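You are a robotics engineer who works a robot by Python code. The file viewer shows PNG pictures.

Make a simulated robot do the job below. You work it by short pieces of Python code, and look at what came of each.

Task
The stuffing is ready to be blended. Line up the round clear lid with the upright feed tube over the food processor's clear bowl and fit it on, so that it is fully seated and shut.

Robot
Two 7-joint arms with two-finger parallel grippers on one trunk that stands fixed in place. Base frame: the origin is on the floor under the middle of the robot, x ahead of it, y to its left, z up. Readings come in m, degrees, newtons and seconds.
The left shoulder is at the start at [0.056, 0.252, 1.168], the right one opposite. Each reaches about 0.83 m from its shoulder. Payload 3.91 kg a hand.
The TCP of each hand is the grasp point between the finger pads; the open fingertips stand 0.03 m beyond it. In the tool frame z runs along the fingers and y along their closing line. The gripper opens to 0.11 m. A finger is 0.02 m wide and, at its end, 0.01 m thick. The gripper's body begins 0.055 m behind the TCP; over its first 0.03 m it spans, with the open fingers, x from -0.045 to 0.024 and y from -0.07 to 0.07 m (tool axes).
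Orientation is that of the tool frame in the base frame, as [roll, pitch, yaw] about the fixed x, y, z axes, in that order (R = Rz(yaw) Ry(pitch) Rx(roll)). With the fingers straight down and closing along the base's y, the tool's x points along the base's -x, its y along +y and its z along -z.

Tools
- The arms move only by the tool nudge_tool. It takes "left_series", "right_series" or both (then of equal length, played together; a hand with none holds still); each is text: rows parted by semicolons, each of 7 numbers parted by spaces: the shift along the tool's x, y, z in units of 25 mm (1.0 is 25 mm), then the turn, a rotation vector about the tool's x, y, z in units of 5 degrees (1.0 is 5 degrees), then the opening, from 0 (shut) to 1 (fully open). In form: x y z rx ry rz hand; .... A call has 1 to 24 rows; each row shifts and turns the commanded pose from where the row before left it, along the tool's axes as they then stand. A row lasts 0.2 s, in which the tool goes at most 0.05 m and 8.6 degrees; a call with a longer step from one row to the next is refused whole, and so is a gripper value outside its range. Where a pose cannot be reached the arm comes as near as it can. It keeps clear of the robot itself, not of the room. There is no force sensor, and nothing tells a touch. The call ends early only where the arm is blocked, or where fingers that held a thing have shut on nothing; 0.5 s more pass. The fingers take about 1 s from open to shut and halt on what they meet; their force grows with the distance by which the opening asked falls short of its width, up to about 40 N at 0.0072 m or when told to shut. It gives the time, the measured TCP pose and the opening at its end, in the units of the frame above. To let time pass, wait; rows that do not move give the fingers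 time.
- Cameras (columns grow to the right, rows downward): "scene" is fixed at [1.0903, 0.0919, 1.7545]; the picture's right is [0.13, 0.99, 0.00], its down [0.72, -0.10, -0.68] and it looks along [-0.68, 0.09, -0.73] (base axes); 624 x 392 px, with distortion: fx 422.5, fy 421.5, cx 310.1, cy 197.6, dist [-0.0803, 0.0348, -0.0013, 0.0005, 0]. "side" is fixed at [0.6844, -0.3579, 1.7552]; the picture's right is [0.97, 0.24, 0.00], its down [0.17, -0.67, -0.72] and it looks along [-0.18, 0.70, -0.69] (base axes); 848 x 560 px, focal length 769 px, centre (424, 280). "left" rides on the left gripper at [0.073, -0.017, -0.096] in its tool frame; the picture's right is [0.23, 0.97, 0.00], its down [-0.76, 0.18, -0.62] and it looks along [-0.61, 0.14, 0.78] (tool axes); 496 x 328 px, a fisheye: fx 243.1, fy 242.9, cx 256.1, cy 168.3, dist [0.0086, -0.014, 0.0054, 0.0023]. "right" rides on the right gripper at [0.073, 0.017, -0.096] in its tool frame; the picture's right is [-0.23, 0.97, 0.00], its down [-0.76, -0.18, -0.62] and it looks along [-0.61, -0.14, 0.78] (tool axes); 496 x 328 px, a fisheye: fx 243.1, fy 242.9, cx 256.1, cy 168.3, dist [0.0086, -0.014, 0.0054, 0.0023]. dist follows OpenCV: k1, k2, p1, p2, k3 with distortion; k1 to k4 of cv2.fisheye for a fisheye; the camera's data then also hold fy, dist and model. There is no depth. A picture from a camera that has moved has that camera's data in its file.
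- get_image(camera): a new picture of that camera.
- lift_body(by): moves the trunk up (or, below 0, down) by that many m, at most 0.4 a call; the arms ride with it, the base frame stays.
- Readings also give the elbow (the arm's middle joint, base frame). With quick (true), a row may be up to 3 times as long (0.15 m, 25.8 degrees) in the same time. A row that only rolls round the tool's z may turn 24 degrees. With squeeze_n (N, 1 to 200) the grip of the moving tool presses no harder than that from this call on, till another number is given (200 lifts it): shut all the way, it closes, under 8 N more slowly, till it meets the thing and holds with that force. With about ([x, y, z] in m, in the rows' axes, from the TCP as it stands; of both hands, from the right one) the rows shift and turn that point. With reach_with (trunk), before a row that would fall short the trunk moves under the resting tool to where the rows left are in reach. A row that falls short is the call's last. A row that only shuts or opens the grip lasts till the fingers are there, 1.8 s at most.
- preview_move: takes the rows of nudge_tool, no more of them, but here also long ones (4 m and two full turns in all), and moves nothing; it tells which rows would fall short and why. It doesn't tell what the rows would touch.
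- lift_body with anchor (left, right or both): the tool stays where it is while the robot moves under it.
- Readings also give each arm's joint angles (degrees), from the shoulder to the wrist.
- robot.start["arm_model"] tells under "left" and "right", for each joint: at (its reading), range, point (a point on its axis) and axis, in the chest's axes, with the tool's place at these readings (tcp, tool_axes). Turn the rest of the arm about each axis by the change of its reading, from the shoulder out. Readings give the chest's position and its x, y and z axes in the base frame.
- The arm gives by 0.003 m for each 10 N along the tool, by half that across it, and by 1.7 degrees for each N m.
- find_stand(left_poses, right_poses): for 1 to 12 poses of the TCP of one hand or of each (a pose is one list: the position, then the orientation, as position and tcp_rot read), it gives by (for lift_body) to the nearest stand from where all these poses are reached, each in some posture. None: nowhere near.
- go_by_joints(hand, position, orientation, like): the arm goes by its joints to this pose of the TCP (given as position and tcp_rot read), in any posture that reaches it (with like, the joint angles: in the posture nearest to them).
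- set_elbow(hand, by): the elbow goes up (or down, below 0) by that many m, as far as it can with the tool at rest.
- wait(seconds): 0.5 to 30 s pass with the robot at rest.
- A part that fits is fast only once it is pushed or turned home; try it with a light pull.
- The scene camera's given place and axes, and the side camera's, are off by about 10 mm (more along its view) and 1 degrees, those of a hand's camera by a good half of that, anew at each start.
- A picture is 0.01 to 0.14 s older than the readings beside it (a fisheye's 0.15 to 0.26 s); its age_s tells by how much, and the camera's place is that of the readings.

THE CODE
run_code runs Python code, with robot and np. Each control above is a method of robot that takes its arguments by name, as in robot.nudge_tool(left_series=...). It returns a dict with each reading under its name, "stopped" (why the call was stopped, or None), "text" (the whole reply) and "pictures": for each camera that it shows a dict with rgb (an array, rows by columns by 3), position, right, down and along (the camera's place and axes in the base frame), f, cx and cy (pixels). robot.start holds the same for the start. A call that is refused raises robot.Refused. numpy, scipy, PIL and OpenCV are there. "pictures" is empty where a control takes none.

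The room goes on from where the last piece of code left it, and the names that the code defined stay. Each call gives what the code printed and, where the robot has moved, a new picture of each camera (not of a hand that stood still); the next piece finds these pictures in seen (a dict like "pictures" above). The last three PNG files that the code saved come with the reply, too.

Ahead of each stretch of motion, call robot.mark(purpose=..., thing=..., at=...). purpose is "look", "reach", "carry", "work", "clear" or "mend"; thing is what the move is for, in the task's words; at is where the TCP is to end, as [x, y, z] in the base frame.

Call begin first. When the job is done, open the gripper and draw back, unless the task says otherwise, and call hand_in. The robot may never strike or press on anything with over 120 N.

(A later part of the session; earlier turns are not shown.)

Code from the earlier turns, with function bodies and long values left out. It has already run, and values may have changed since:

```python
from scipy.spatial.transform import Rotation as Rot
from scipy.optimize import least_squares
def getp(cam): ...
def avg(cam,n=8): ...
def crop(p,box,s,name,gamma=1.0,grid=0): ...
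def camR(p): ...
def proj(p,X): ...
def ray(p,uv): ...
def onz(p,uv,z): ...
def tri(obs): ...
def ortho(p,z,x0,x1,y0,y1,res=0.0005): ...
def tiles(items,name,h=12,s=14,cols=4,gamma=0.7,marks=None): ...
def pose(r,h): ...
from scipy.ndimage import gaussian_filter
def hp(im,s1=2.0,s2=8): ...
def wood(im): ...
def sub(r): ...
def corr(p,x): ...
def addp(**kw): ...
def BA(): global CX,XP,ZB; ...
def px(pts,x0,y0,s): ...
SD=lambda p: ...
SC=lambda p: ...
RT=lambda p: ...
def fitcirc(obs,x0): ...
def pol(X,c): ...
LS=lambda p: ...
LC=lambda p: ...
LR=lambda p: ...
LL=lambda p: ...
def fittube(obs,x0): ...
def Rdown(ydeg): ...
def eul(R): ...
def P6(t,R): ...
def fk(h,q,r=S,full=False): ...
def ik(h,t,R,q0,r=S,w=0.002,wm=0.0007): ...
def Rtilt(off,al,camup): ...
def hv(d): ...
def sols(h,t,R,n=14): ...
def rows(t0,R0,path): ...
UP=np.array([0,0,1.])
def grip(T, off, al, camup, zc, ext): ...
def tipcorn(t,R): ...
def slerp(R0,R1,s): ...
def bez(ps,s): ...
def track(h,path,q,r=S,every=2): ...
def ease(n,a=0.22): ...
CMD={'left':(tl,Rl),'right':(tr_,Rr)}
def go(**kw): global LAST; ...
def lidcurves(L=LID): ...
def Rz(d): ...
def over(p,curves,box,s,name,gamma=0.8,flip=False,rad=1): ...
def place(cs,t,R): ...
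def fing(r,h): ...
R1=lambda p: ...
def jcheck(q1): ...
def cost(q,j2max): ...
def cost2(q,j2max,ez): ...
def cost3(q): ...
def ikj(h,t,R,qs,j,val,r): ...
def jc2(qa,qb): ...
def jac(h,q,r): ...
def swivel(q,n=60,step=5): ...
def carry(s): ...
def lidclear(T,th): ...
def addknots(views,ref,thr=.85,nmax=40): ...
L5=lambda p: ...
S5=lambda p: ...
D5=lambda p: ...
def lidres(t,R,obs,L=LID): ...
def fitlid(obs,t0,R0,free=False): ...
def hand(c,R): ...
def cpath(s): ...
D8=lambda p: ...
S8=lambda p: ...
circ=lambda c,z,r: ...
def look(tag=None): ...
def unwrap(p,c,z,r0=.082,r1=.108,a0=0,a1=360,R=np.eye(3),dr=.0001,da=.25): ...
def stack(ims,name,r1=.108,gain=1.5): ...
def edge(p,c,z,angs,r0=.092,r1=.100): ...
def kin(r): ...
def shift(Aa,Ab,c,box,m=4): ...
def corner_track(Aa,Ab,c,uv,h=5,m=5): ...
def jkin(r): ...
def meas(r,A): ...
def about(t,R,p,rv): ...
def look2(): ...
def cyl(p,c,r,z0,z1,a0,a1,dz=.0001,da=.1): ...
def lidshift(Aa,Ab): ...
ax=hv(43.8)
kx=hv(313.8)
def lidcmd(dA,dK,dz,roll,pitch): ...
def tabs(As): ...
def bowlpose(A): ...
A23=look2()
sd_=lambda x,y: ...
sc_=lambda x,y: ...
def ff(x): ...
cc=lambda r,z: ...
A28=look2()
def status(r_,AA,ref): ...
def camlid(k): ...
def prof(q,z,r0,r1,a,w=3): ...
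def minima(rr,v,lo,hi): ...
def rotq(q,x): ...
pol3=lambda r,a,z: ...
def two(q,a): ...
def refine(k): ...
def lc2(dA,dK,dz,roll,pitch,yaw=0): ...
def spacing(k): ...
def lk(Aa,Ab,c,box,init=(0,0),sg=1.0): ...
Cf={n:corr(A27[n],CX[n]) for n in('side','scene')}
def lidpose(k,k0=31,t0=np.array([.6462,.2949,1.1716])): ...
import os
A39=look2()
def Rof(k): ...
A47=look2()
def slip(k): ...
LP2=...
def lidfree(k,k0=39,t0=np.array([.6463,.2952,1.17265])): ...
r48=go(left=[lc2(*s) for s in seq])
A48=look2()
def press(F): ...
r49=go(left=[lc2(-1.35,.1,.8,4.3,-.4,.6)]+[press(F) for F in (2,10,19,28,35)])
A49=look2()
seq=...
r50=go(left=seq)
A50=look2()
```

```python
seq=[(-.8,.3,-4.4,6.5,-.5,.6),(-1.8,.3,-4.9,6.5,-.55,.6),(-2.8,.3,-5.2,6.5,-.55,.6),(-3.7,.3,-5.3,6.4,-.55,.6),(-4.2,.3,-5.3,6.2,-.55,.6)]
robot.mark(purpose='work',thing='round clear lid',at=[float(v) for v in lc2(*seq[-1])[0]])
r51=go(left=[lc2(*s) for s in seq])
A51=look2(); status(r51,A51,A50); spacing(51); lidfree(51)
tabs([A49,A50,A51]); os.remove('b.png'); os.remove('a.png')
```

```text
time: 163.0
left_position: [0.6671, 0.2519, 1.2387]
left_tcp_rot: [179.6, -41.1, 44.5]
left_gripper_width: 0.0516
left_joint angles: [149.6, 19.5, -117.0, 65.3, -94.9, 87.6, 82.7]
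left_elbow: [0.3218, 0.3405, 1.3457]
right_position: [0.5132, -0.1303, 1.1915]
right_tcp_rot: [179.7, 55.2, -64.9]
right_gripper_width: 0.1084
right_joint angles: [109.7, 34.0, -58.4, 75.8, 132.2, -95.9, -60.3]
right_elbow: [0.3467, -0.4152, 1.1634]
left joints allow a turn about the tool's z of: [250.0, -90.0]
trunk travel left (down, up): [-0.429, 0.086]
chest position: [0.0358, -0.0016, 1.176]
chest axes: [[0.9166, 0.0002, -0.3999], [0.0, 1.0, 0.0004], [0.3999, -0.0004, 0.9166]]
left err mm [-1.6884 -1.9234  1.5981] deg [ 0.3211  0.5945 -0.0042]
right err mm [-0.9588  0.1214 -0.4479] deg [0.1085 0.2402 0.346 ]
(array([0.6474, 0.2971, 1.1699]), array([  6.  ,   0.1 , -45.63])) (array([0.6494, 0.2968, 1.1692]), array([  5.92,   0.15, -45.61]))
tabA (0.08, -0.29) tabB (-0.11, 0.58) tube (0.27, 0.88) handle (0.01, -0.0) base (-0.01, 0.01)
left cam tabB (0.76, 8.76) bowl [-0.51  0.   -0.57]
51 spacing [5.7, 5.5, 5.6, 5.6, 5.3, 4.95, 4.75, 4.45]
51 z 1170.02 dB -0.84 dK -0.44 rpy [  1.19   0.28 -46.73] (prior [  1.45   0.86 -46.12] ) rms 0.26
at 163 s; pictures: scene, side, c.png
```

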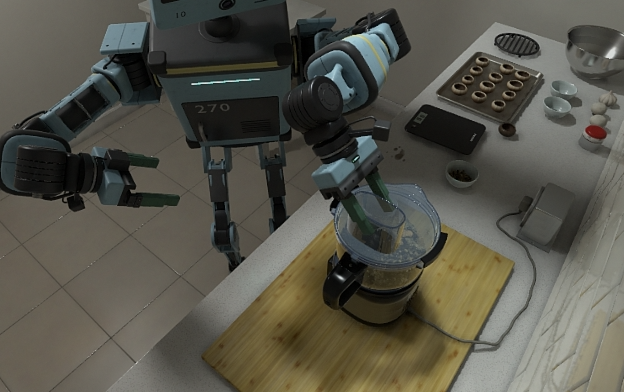

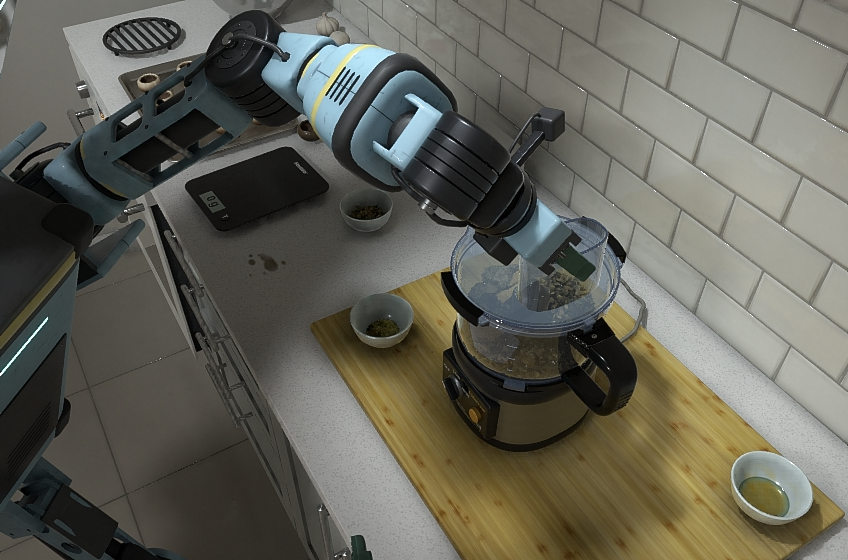

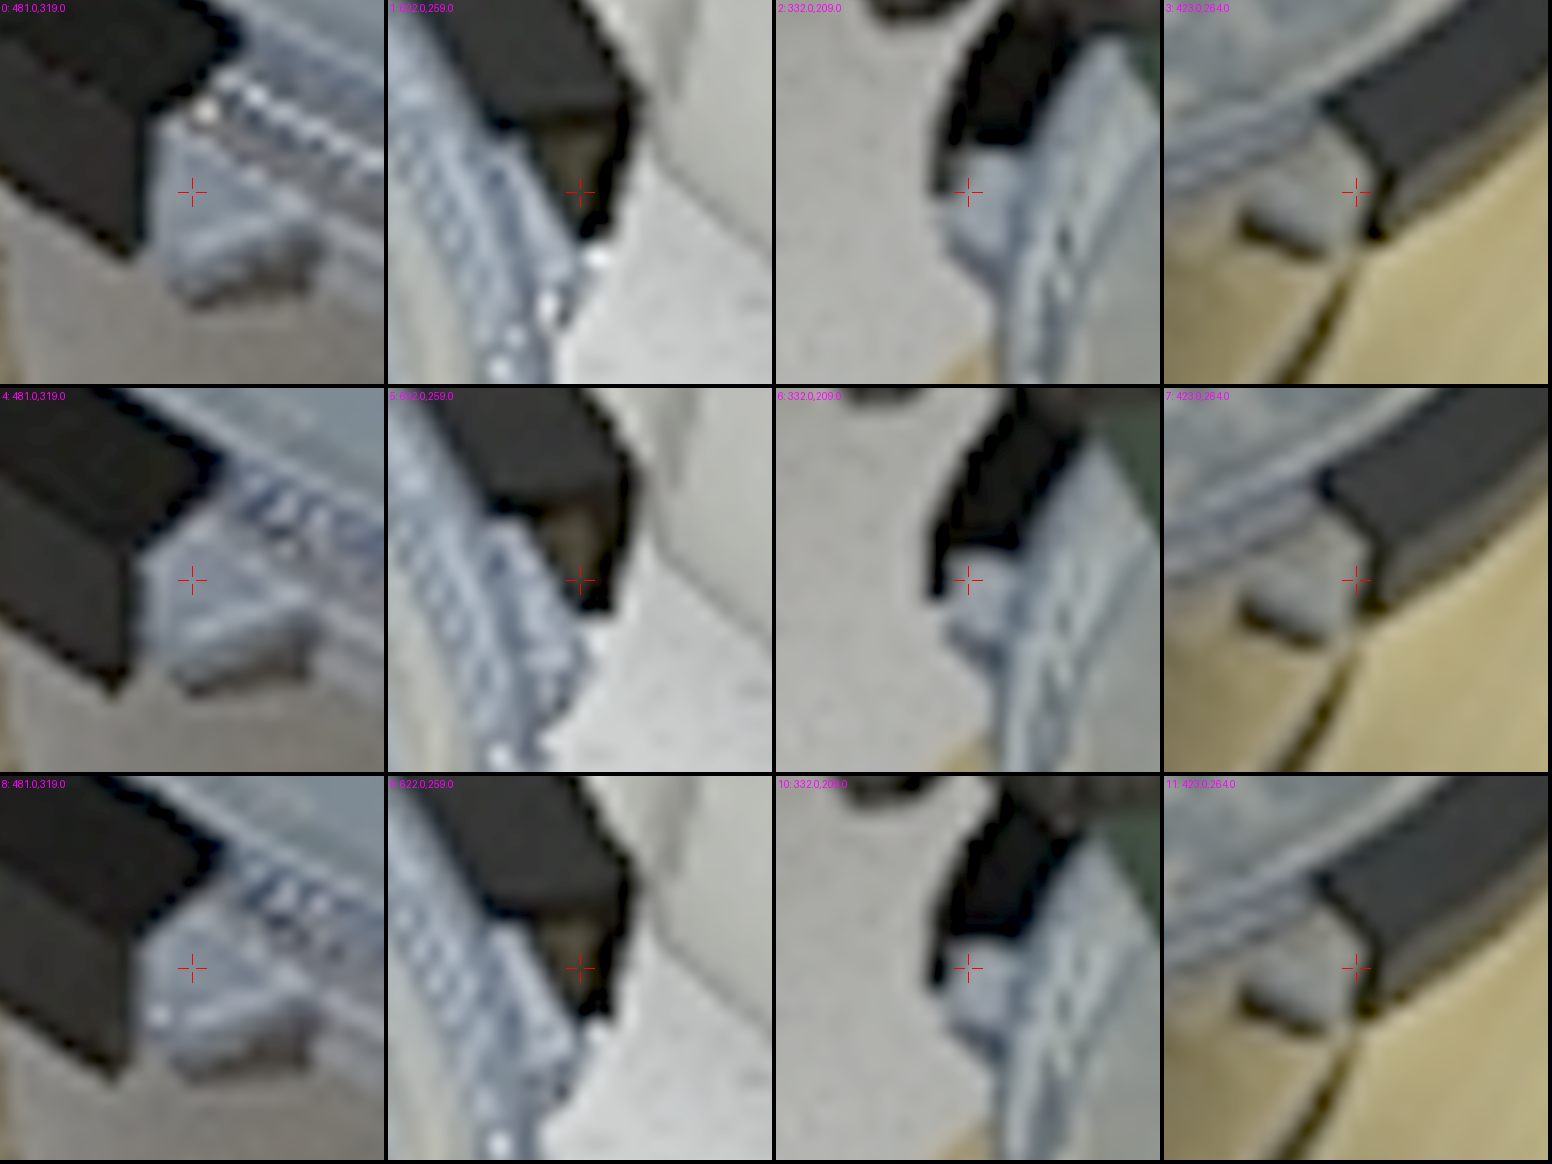

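```python
seq=[(-3,.3,-3.5,6.0,-.5,.6),(-2,.3,-1.5,5.5,-.4,.6),(-1.8,.25,.6,5.0,-.35,.6),(-1.85,.2,2.4,4.75,-.3,.6),(-1.9,.2,3.3,4.7,-.3,.6)]
robot.mark(purpose='mend',thing='round clear lid',at=[float(v) for v in lc2(*seq[-1])[0]])
r52=go(left=[lc2(*s) for s in seq])
A52=look2(); status(r52,A52,A51); spacing(52); lidfree(52)
tabs([A49,A51,A52]); os.remove('b.png'); os.remove('a.png')
```

```text
time: 164.1
left_position: [0.6701, 0.2528, 1.2434]
left_tcp_rot: [179.1, -40.0, 45.0]
left_gripper_width: 0.0516
left_joint angles: [149.6, 19.3, -116.3, 63.5, -93.9, 88.0, 81.4]
left_elbow: [0.3249, 0.3339, 1.3453]
right_position: [0.5145, -0.1303, 1.1923]
right_tcp_rot: [179.7, 55.2, -64.9]
right_gripper_width: 0.1084
right_joint angles: [109.7, 34.0, -58.4, 75.8, 132.3, -95.9, -60.3]
right_elbow: [0.3467, -0.4152, 1.1634]
left joints allow a turn about the tool's z of: [250.0, -90.0]
trunk travel left (down, up): [-0.429, 0.086]
chest position: [0.0369, 0.0, 1.1764]
chest axes: [[0.9163, 0.0, -0.4004], [0.0, 1.0, 0.0], [0.4004, 0.0, 0.9163]]
left err mm [ 1.2247 -0.7423 -2.5425] deg [ 0.1486 -0.1367  0.1569]
right err mm [0.3412 0.1214 0.3521] deg [0.1085 0.2402 0.346 ]
(array([0.6496, 0.2967, 1.174 ]), array([  4.9 ,  -0.29, -45.46])) (array([0.6496, 0.2962, 1.1743]), array([  4.79,  -0.34, -45.5 ]))
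tabA (0.92, -4.07) tabB (0.7, -0.98) tube None handle (0.08, -0.03) base (-0.01, 0.01)
left cam tabB (0.74, 8.8) bowl [-0.61 -0.32 -0.24]
52 spacing [7.65, 7.5, 7.7, 7.45, 7.35, 7.0, 6.8, 6.55]
52 z 1175.44 dB -0.25 dK 0.57 rpy [  0.18   0.01 -46.51] (prior [  0.31   0.34 -45.98] ) rms 0.17
at 165 s; pictures: scene, left, side, c.png
```

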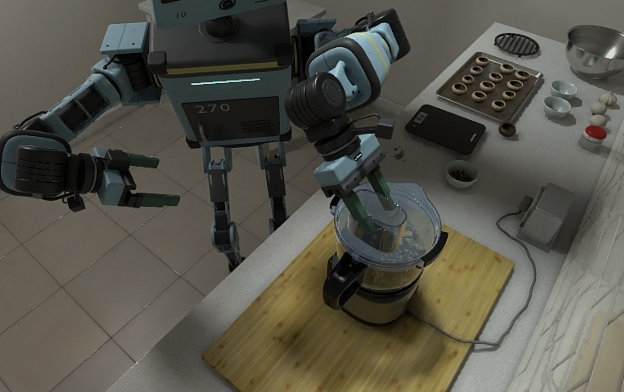

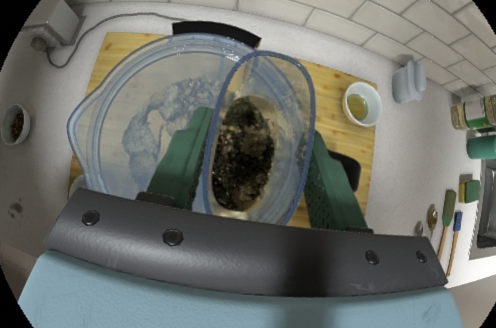

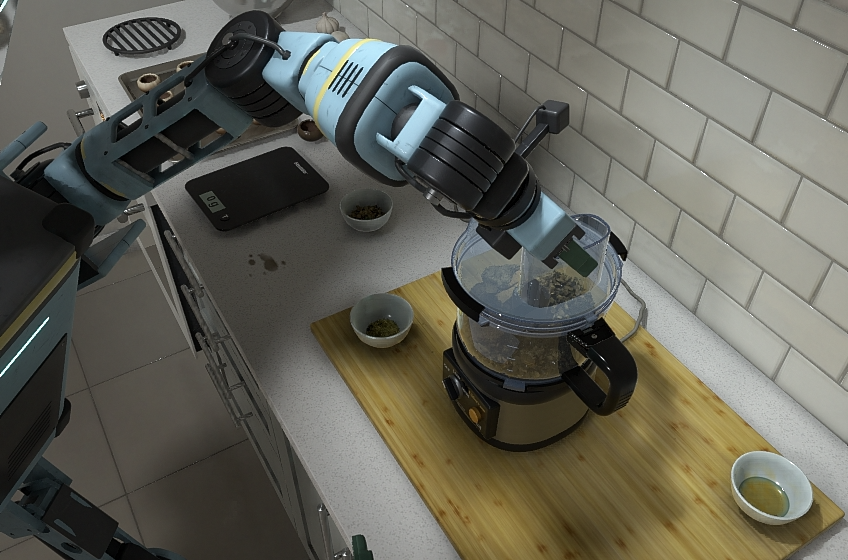

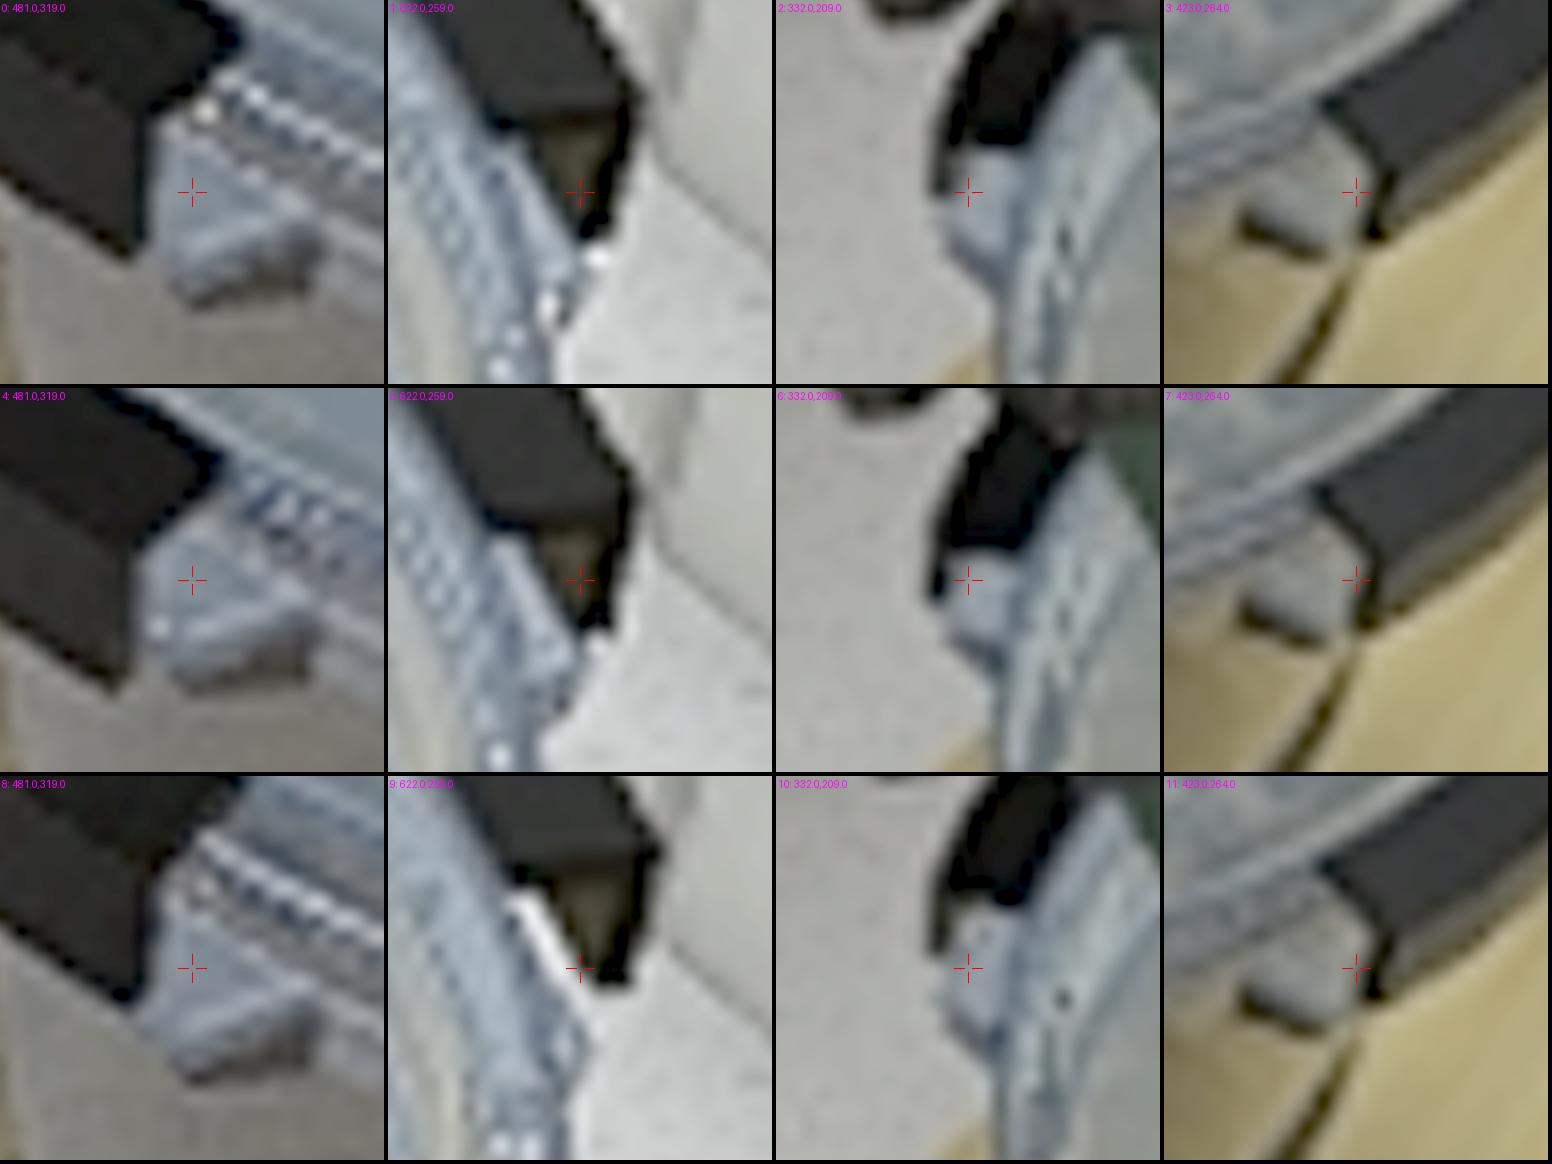

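```python
e=lc2(-1.9,-.25,3.4,4.7,-.3,.6)
robot.mark(purpose='carry',thing='round clear lid',at=[float(v) for v in e[0]])
r53=go(left=[e,e,e,(e[0],e[1],.6)])
A53=look2(); lidshift(A49,A53)
tabs([A49,A51,A53])
```

```text
time: 165.7
left_position: [0.6692, 0.2536, 1.2441]
left_tcp_rot: [179.1, -40.0, 45.0]
left_gripper_width: 0.0655
left_joint angles: [149.6, 19.2, -116.3, 63.3, -93.9, 88.0, 81.2]
left_elbow: [0.3249, 0.3339, 1.3453]
right_position: [0.5144, -0.1303, 1.1921]
right_tcp_rot: [179.7, 55.2, -64.9]
right_gripper_width: 0.1084
right_joint angles: [109.7, 34.0, -58.4, 75.8, 132.2, -95.9, -60.3]
right_elbow: [0.3467, -0.4152, 1.1634]
left joints allow a turn about the tool's z of: [250.0, -90.0]
trunk travel left (down, up): [-0.429, 0.086]
chest position: [0.0368, 0.0, 1.1764]
chest axes: [[0.9164, 0.0, -0.4003], [0.0, 1.0, 0.0], [0.4003, 0.0, 0.9164]]
left err mm [ 0.6395 -0.2638 -1.9425] deg [ 0.1486 -0.1367  0.1569]
right err mm [0.2412 0.1214 0.1521] deg [0.1085 0.2402 0.346 ]
tabA (0.6, -1.61) tabB (0.1, 0.43) tube (3.26, 3.54) handle (0.03, 0.01) base (-0.02, 0.01)
at 166 s; pictures: scene, left, side, a.png, b.png, c.png
```

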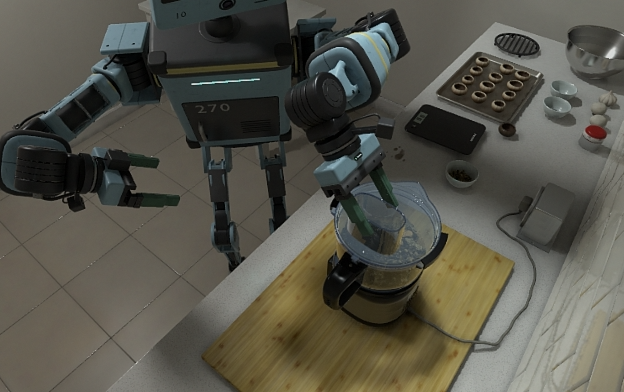

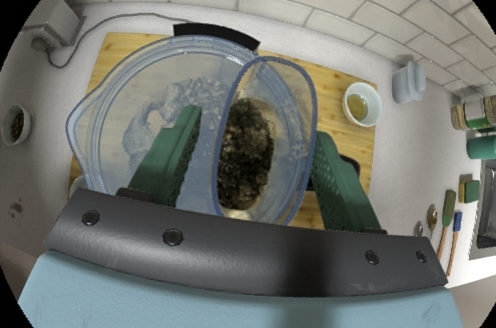

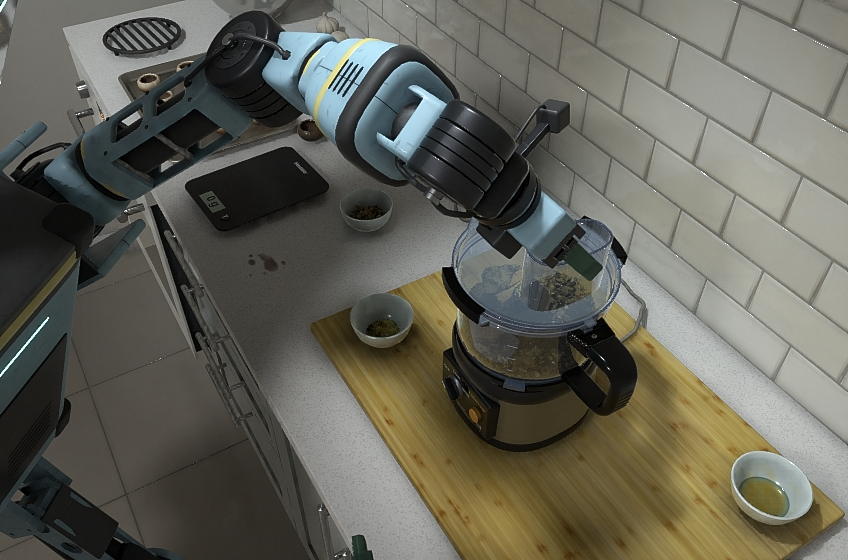

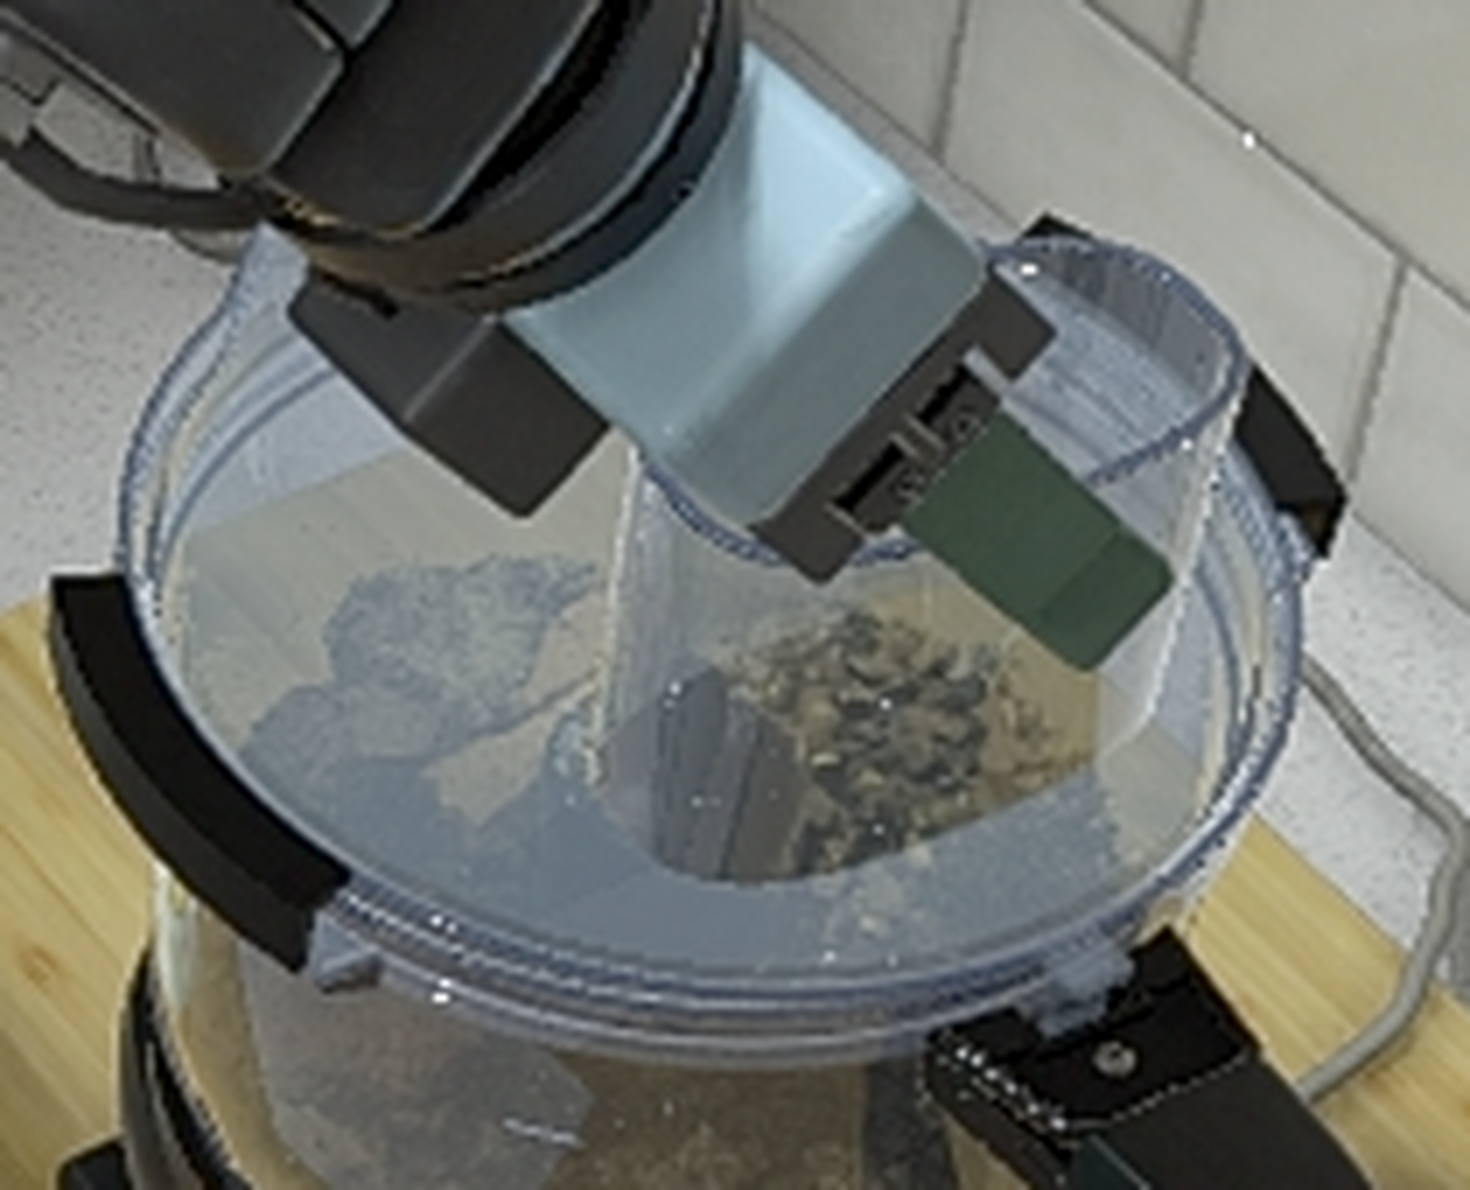

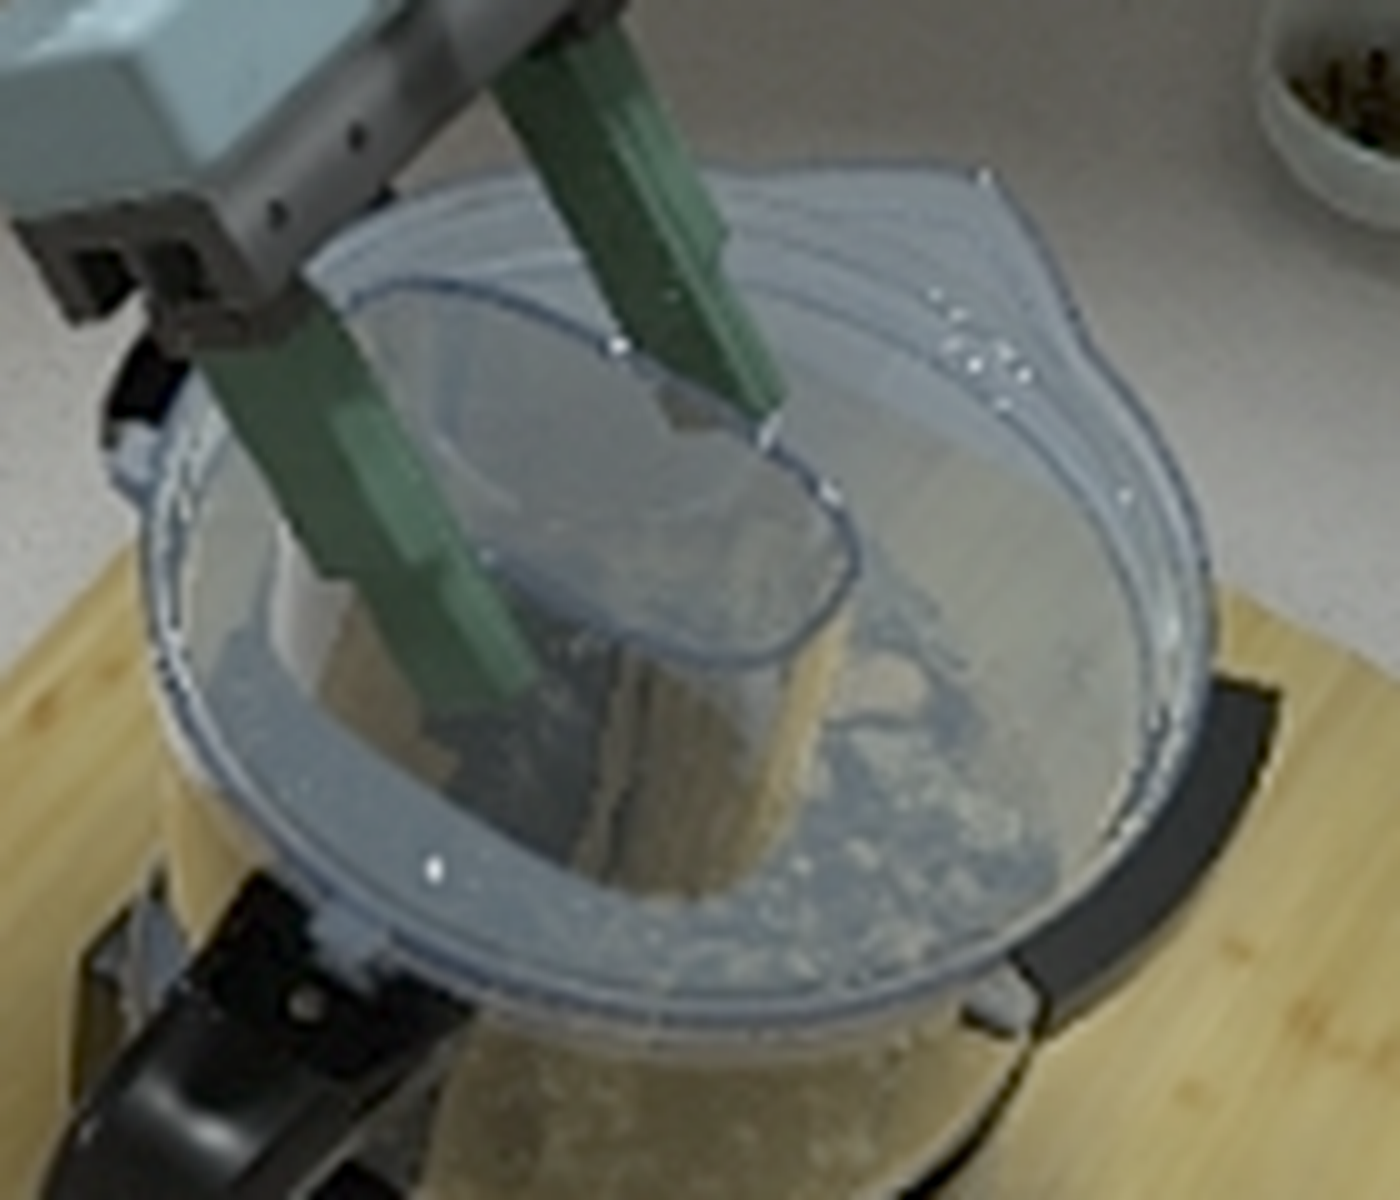

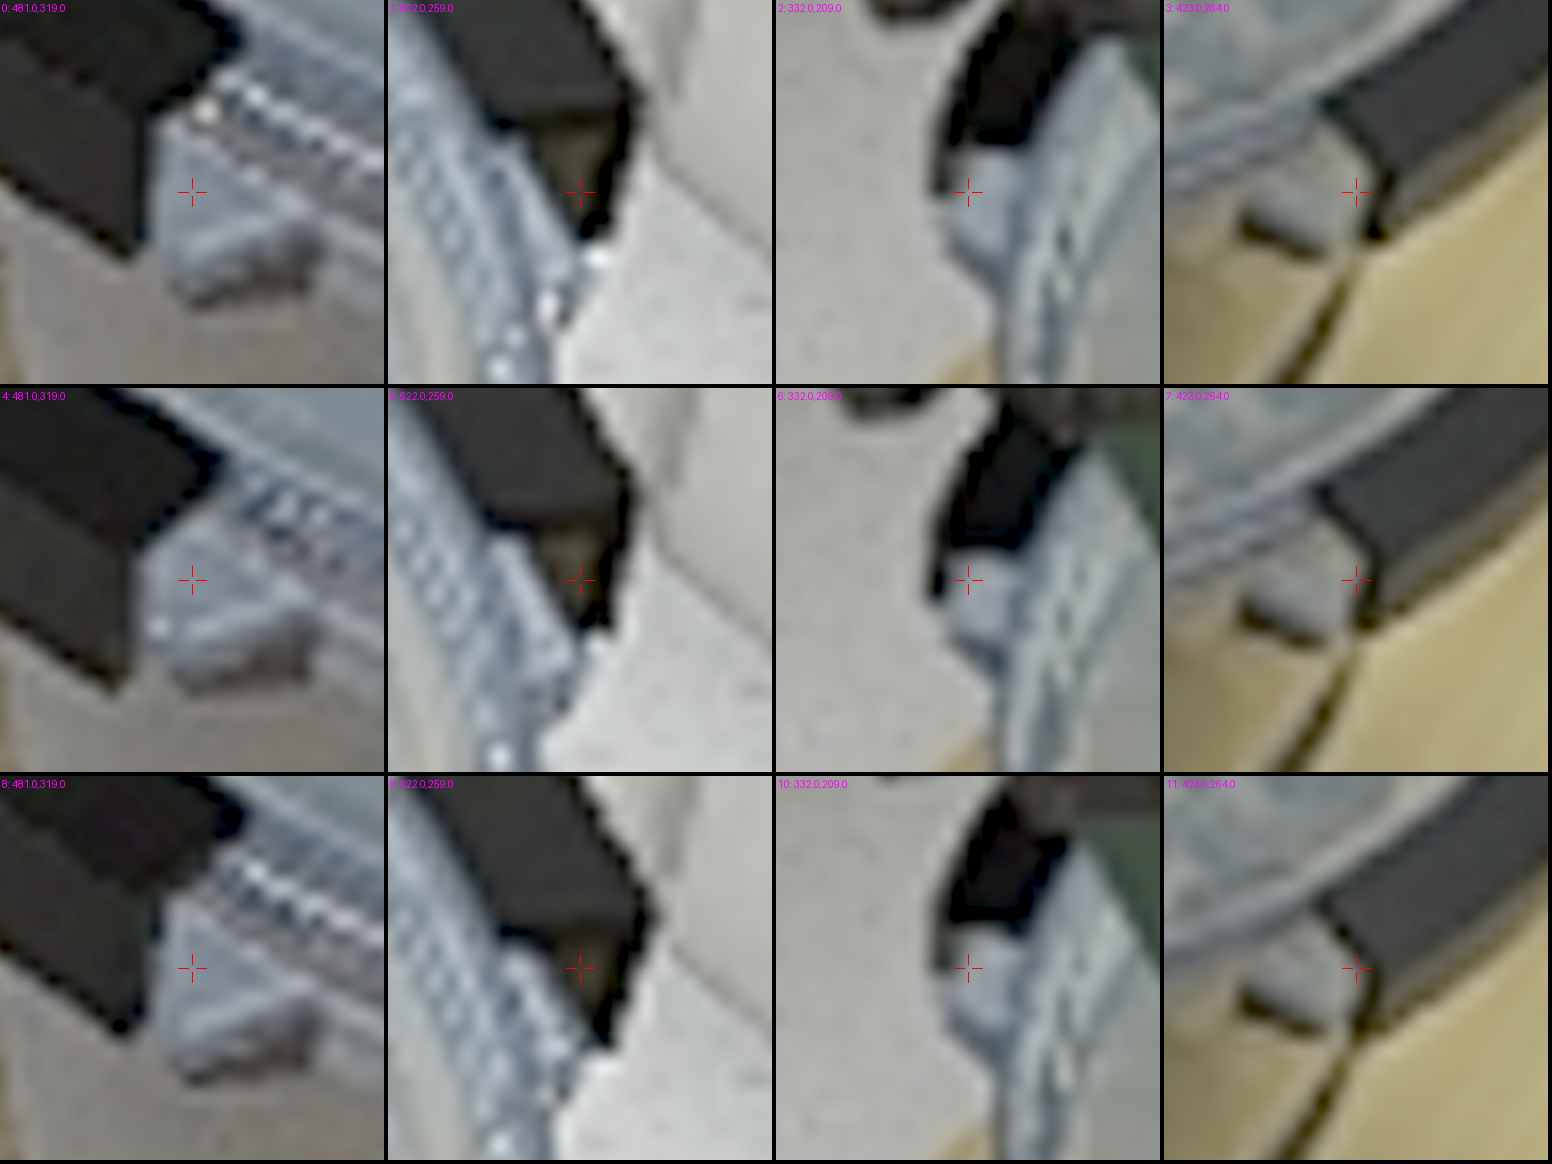

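```python
A54=look2()
print(CMD)
from PIL import Image
Image.fromarray(A54['side']['rgb']).save('d.png') if isinstance(A54['side'],dict) else print(type(A54['side']))
print(A54.keys())
```

```text
{'left': (array([0.6686, 0.2539, 1.246 ]), array([[ 0.5447,  0.698 ,  0.465 ],
       [ 0.5419, -0.716 ,  0.4401],
       [ 0.6401,  0.0122, -0.7682]])), 'right': (array([ 0.5142, -0.1304,  1.1919]), array([[ 0.2424, -0.9063, -0.3462],
       [-0.5198, -0.4226,  0.7424],
       [-0.8192,  0.    , -0.5736]]))}
dict_keys(['scene', 'side', 'left', 'right'])
at 166 s; pictures: b.png, c.png, d.png
```

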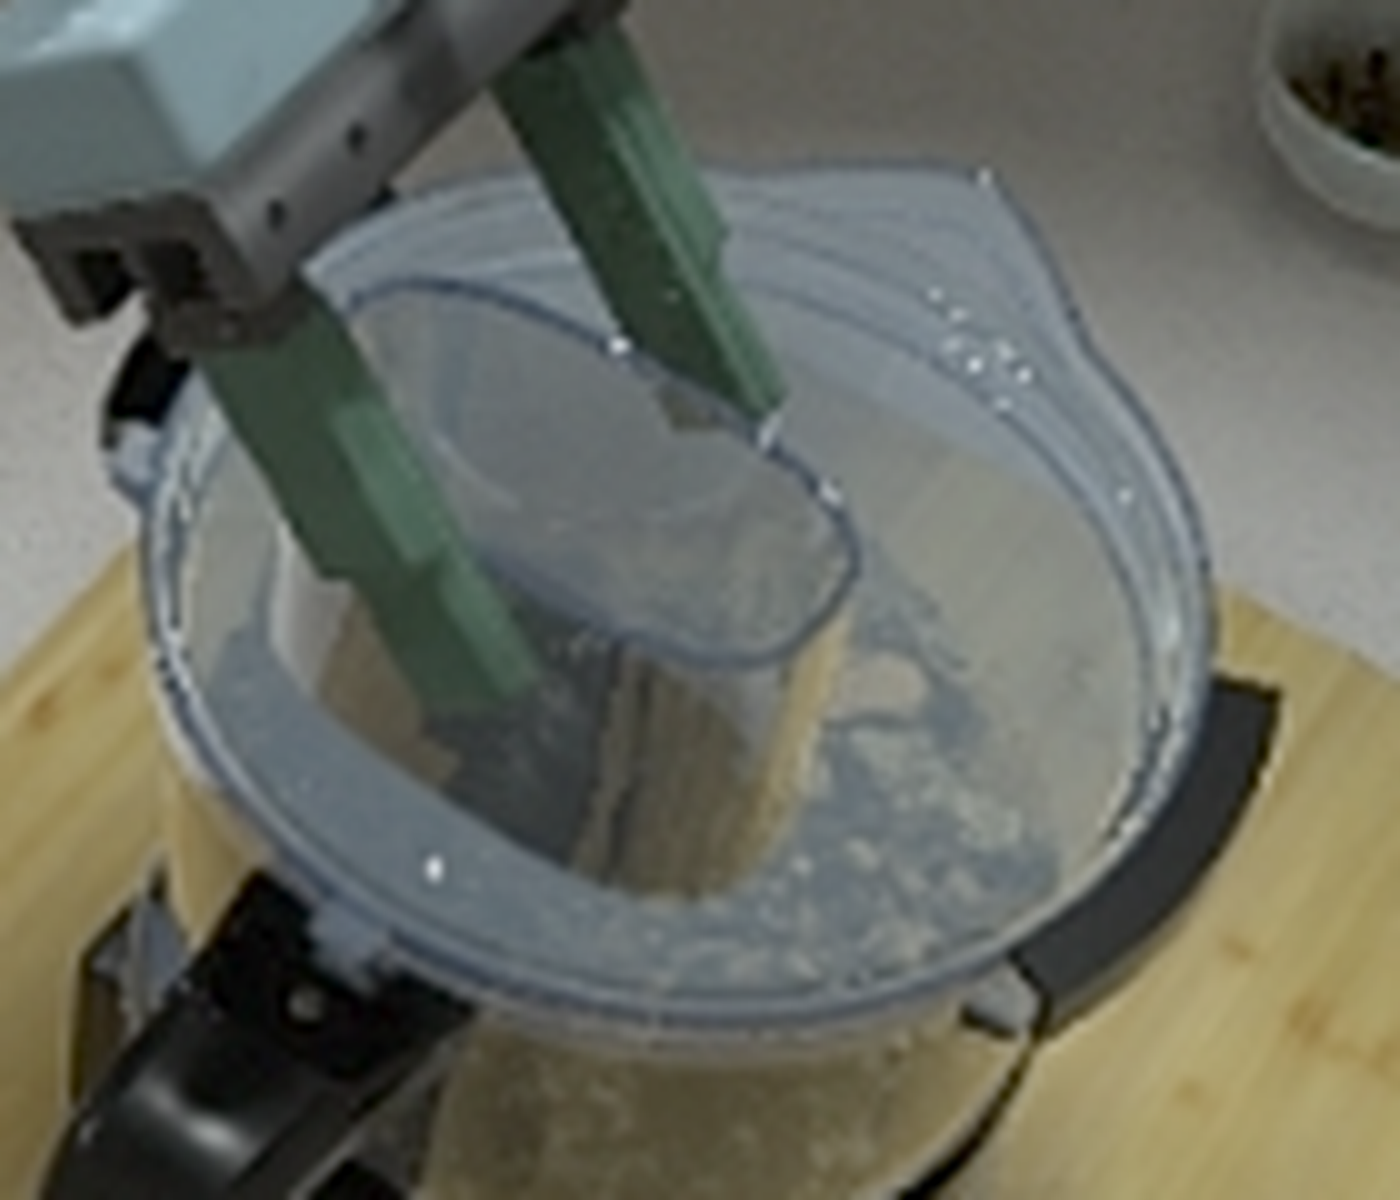

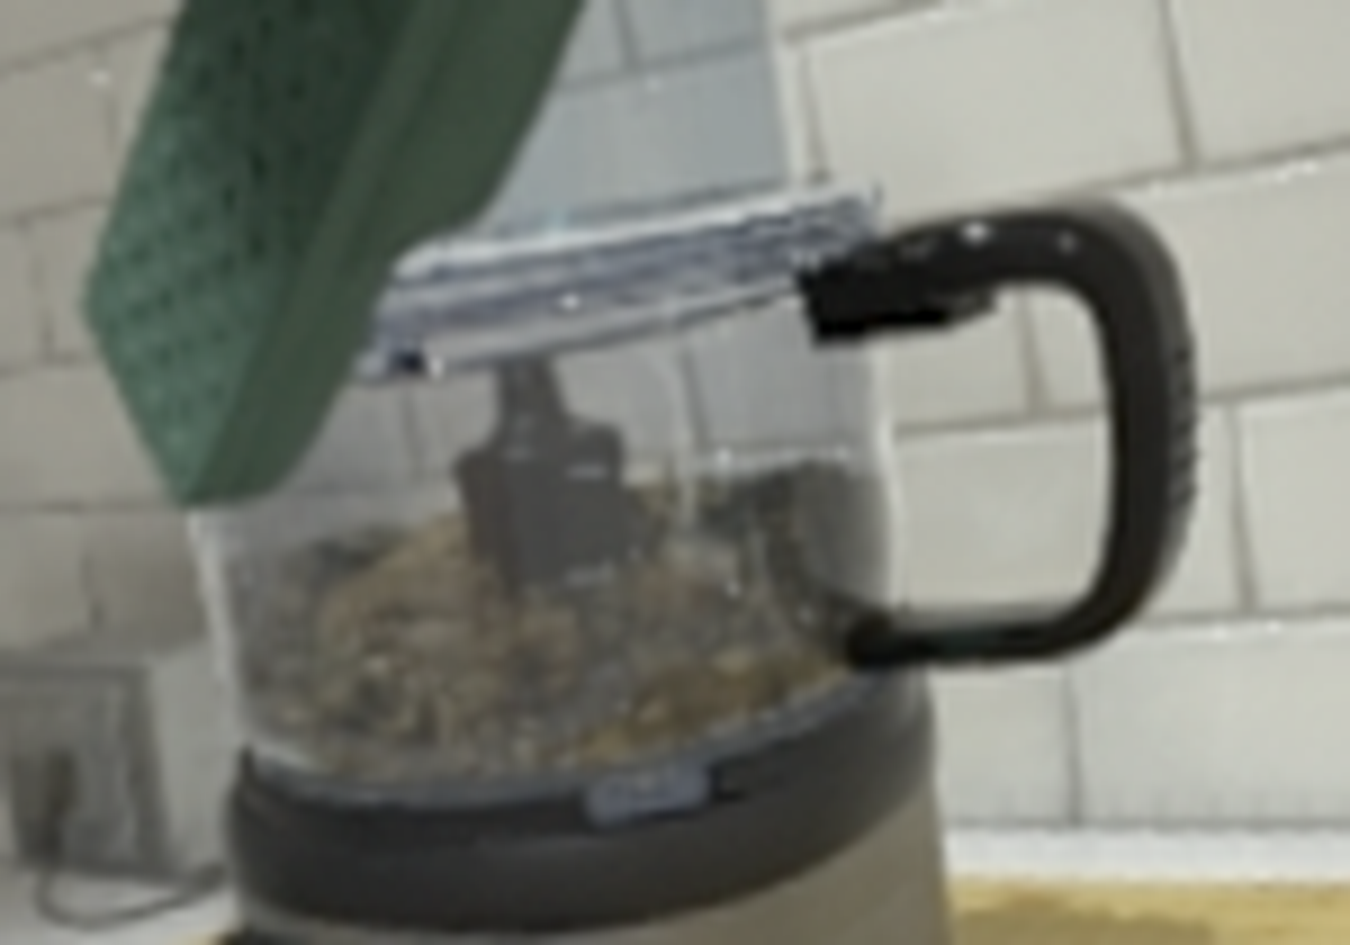

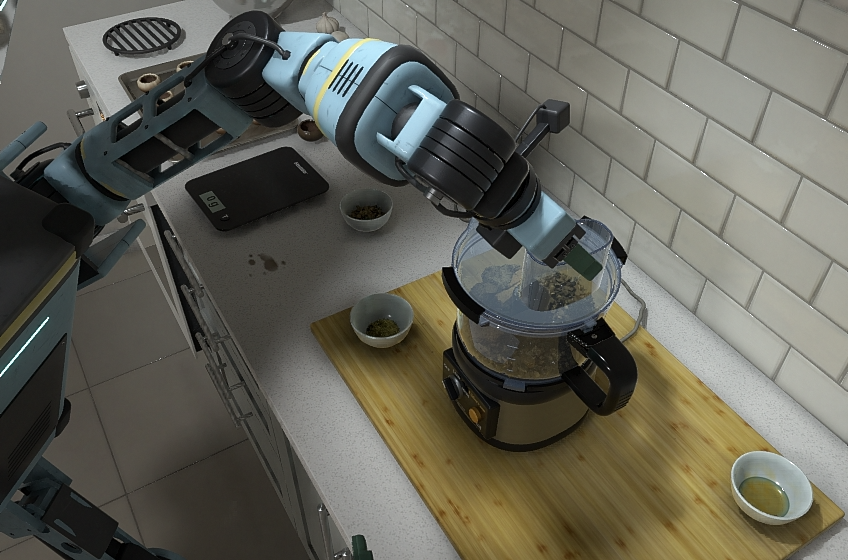

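```python
print(LP2)
def lidfree2(Ab,x0,k0=39,t0=np.array([.6463,.2952,1.17265]),show=True):
    Aa=globals()['A%d'%k0]; Ra=Rof(k0); x=np.array(x0,float); e0=x[3:].copy()
    for it in range(4):
        ob=[]; Rb=Rot.from_euler('xyz',x[3:],degrees=True).as_matrix(); t=x[:3]/1000
        for c,X,h_ in LP2:
            uv=proj(Cf[c],t0+Ra@X)[0]; u,v=np.round(uv).astype(int); ini=proj(Cf[c],t+Rb@X)[0]-uv; box=(u-h_,v-h_,u+h_+1,v+h_+1)
            g=np.array(np.gradient(gaussian_filter(Aa[c]['flt'].mean(2),1)[box[1]:box[3],box[0]:box[2]]))[::-1].reshape(2,-1); w,V=np.linalg.eigh(g@g.T); W=(V*np.sqrt(w/w.max())).T
            ob.append((c,X,uv+lk(Aa,Ab,c,box,ini+.01),W))
        s=least_squares(lambda x:np.r_[np.concatenate([W@(proj(Cf[c],x[:3]/1000+Rot.from_euler('xyz',x[3:],degrees=True).apply(X))[0]-uv) for c,X,uv,W in ob]),(x[3:]-e0)*.01],x,loss='soft_l1',f_scale=.12); x=s.x
    d=x[:2]-t0[:2]*1000
    Rb=Rot.from_euler('xyz',x[3:],degrees=True).as_matrix(); n=Rb[:,2]
    print('z',round(x[2],2),'dB',round(d@ax[:2],2),'dK',round(d@kx[:2],2),'rpy',np.round(x[3:],2),'rms',round(np.std(s.fun),2),'| down toward K',round(np.degrees(n@kx),2),'toward B',round(np.degrees(n@ax),2))
    if show: print(np.round(s.fun,2))
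    return x
x39=lidfree2(A39,np.r_[646.3,295.2,1172.65,eul(Rof(39))])
Rg=Rot.from_rotvec(np.radians(2)*np.cross(UP,kx)).as_matrix()@Rof(39)
x54=lidfree2(A54,np.r_[646.3,295.2,1172,eul(Rg)])
x53=lidfree2(A53,np.r_[646.3,295.2,1172,eul(Rg)])
tabs([A39,A23,A51,A54])
crop(A54['side'],(435,185,645,355),7,'a.png',0.75)
Image.fromarray(A54['left']['rgb']).resize((1488,984),Image.LANCZOS).save('b.png')
```

```text
[('side', array([-0.0386, -0.0955,  0.    ]), 7), ('side', array([ 0.0376, -0.098 , -0.01  ]), 5), ('side', array([0.0345, 0.1002, 0.    ]), 5), ('scene', array([-0.0376,  0.098 ,  0.    ]), 5), ('scene', array([0.0332, 0.0964, 0.    ]), 4), ('scene', array([ 0.0345, -0.1002,  0.    ]), 4), ('side', array([0.05 , 0.048, 0.07 ]), 6), ('scene', array([0.05 , 0.048, 0.07 ]), 6), ('scene', array([-0.11  , -0.0019,  0.    ]), 5), ('scene', array([ 0.03 , -0.045,  0.07 ]), 4), ('side', array([ 0.062, -0.035,  0.   ]), 6), ('side', array([ 0.   , -0.107, -0.014]), 4)]
z 1172.65 dB 0.0 dK 0.0 rpy [  0.06   0.07 -45.93] rms 0.0 | down toward K 0.07 toward B -0.06
[-0. -0.  0. -0.  0. -0. -0.  0.  0. -0.  0. -0. -0.  0.  0.  0.  0. -0. -0. -0. -0.  0.  0.  0.  0.  0. -0.]
z 1172.91 dB 0.14 dK 1.01 rpy [ -0.49   3.01 -46.78] rms 0.45 | down toward K 3.02 toward B 0.46
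[-0.04 -0.09 -0.15 -0.03 -0.47  0.01  0.04 -0.06 -0.15 -0.03 -0.02  0.06 -0.08  0.02 -0.11  0.18 -0.01  0.16 -1.21  1.89 -0.16 -0.06  0.12 -0.   -0.01  0.01
 -0.01]
z 1172.9 dB 0.14 dK 1.0 rpy [ -0.49   2.99 -46.78] rms 0.45 | down toward K 2.99 toward B 0.46
[-0.04 -0.08 -0.14 -0.02 -0.48  0.01  0.03 -0.05 -0.15 -0.02 -0.02  0.06 -0.06  0.01 -0.11  0.19  0.01  0.13 -1.21  1.89 -0.16 -0.06  0.12  0.   -0.01  0.01
 -0.01]
at 166 s; pictures: c.png, a.png, b.png
```

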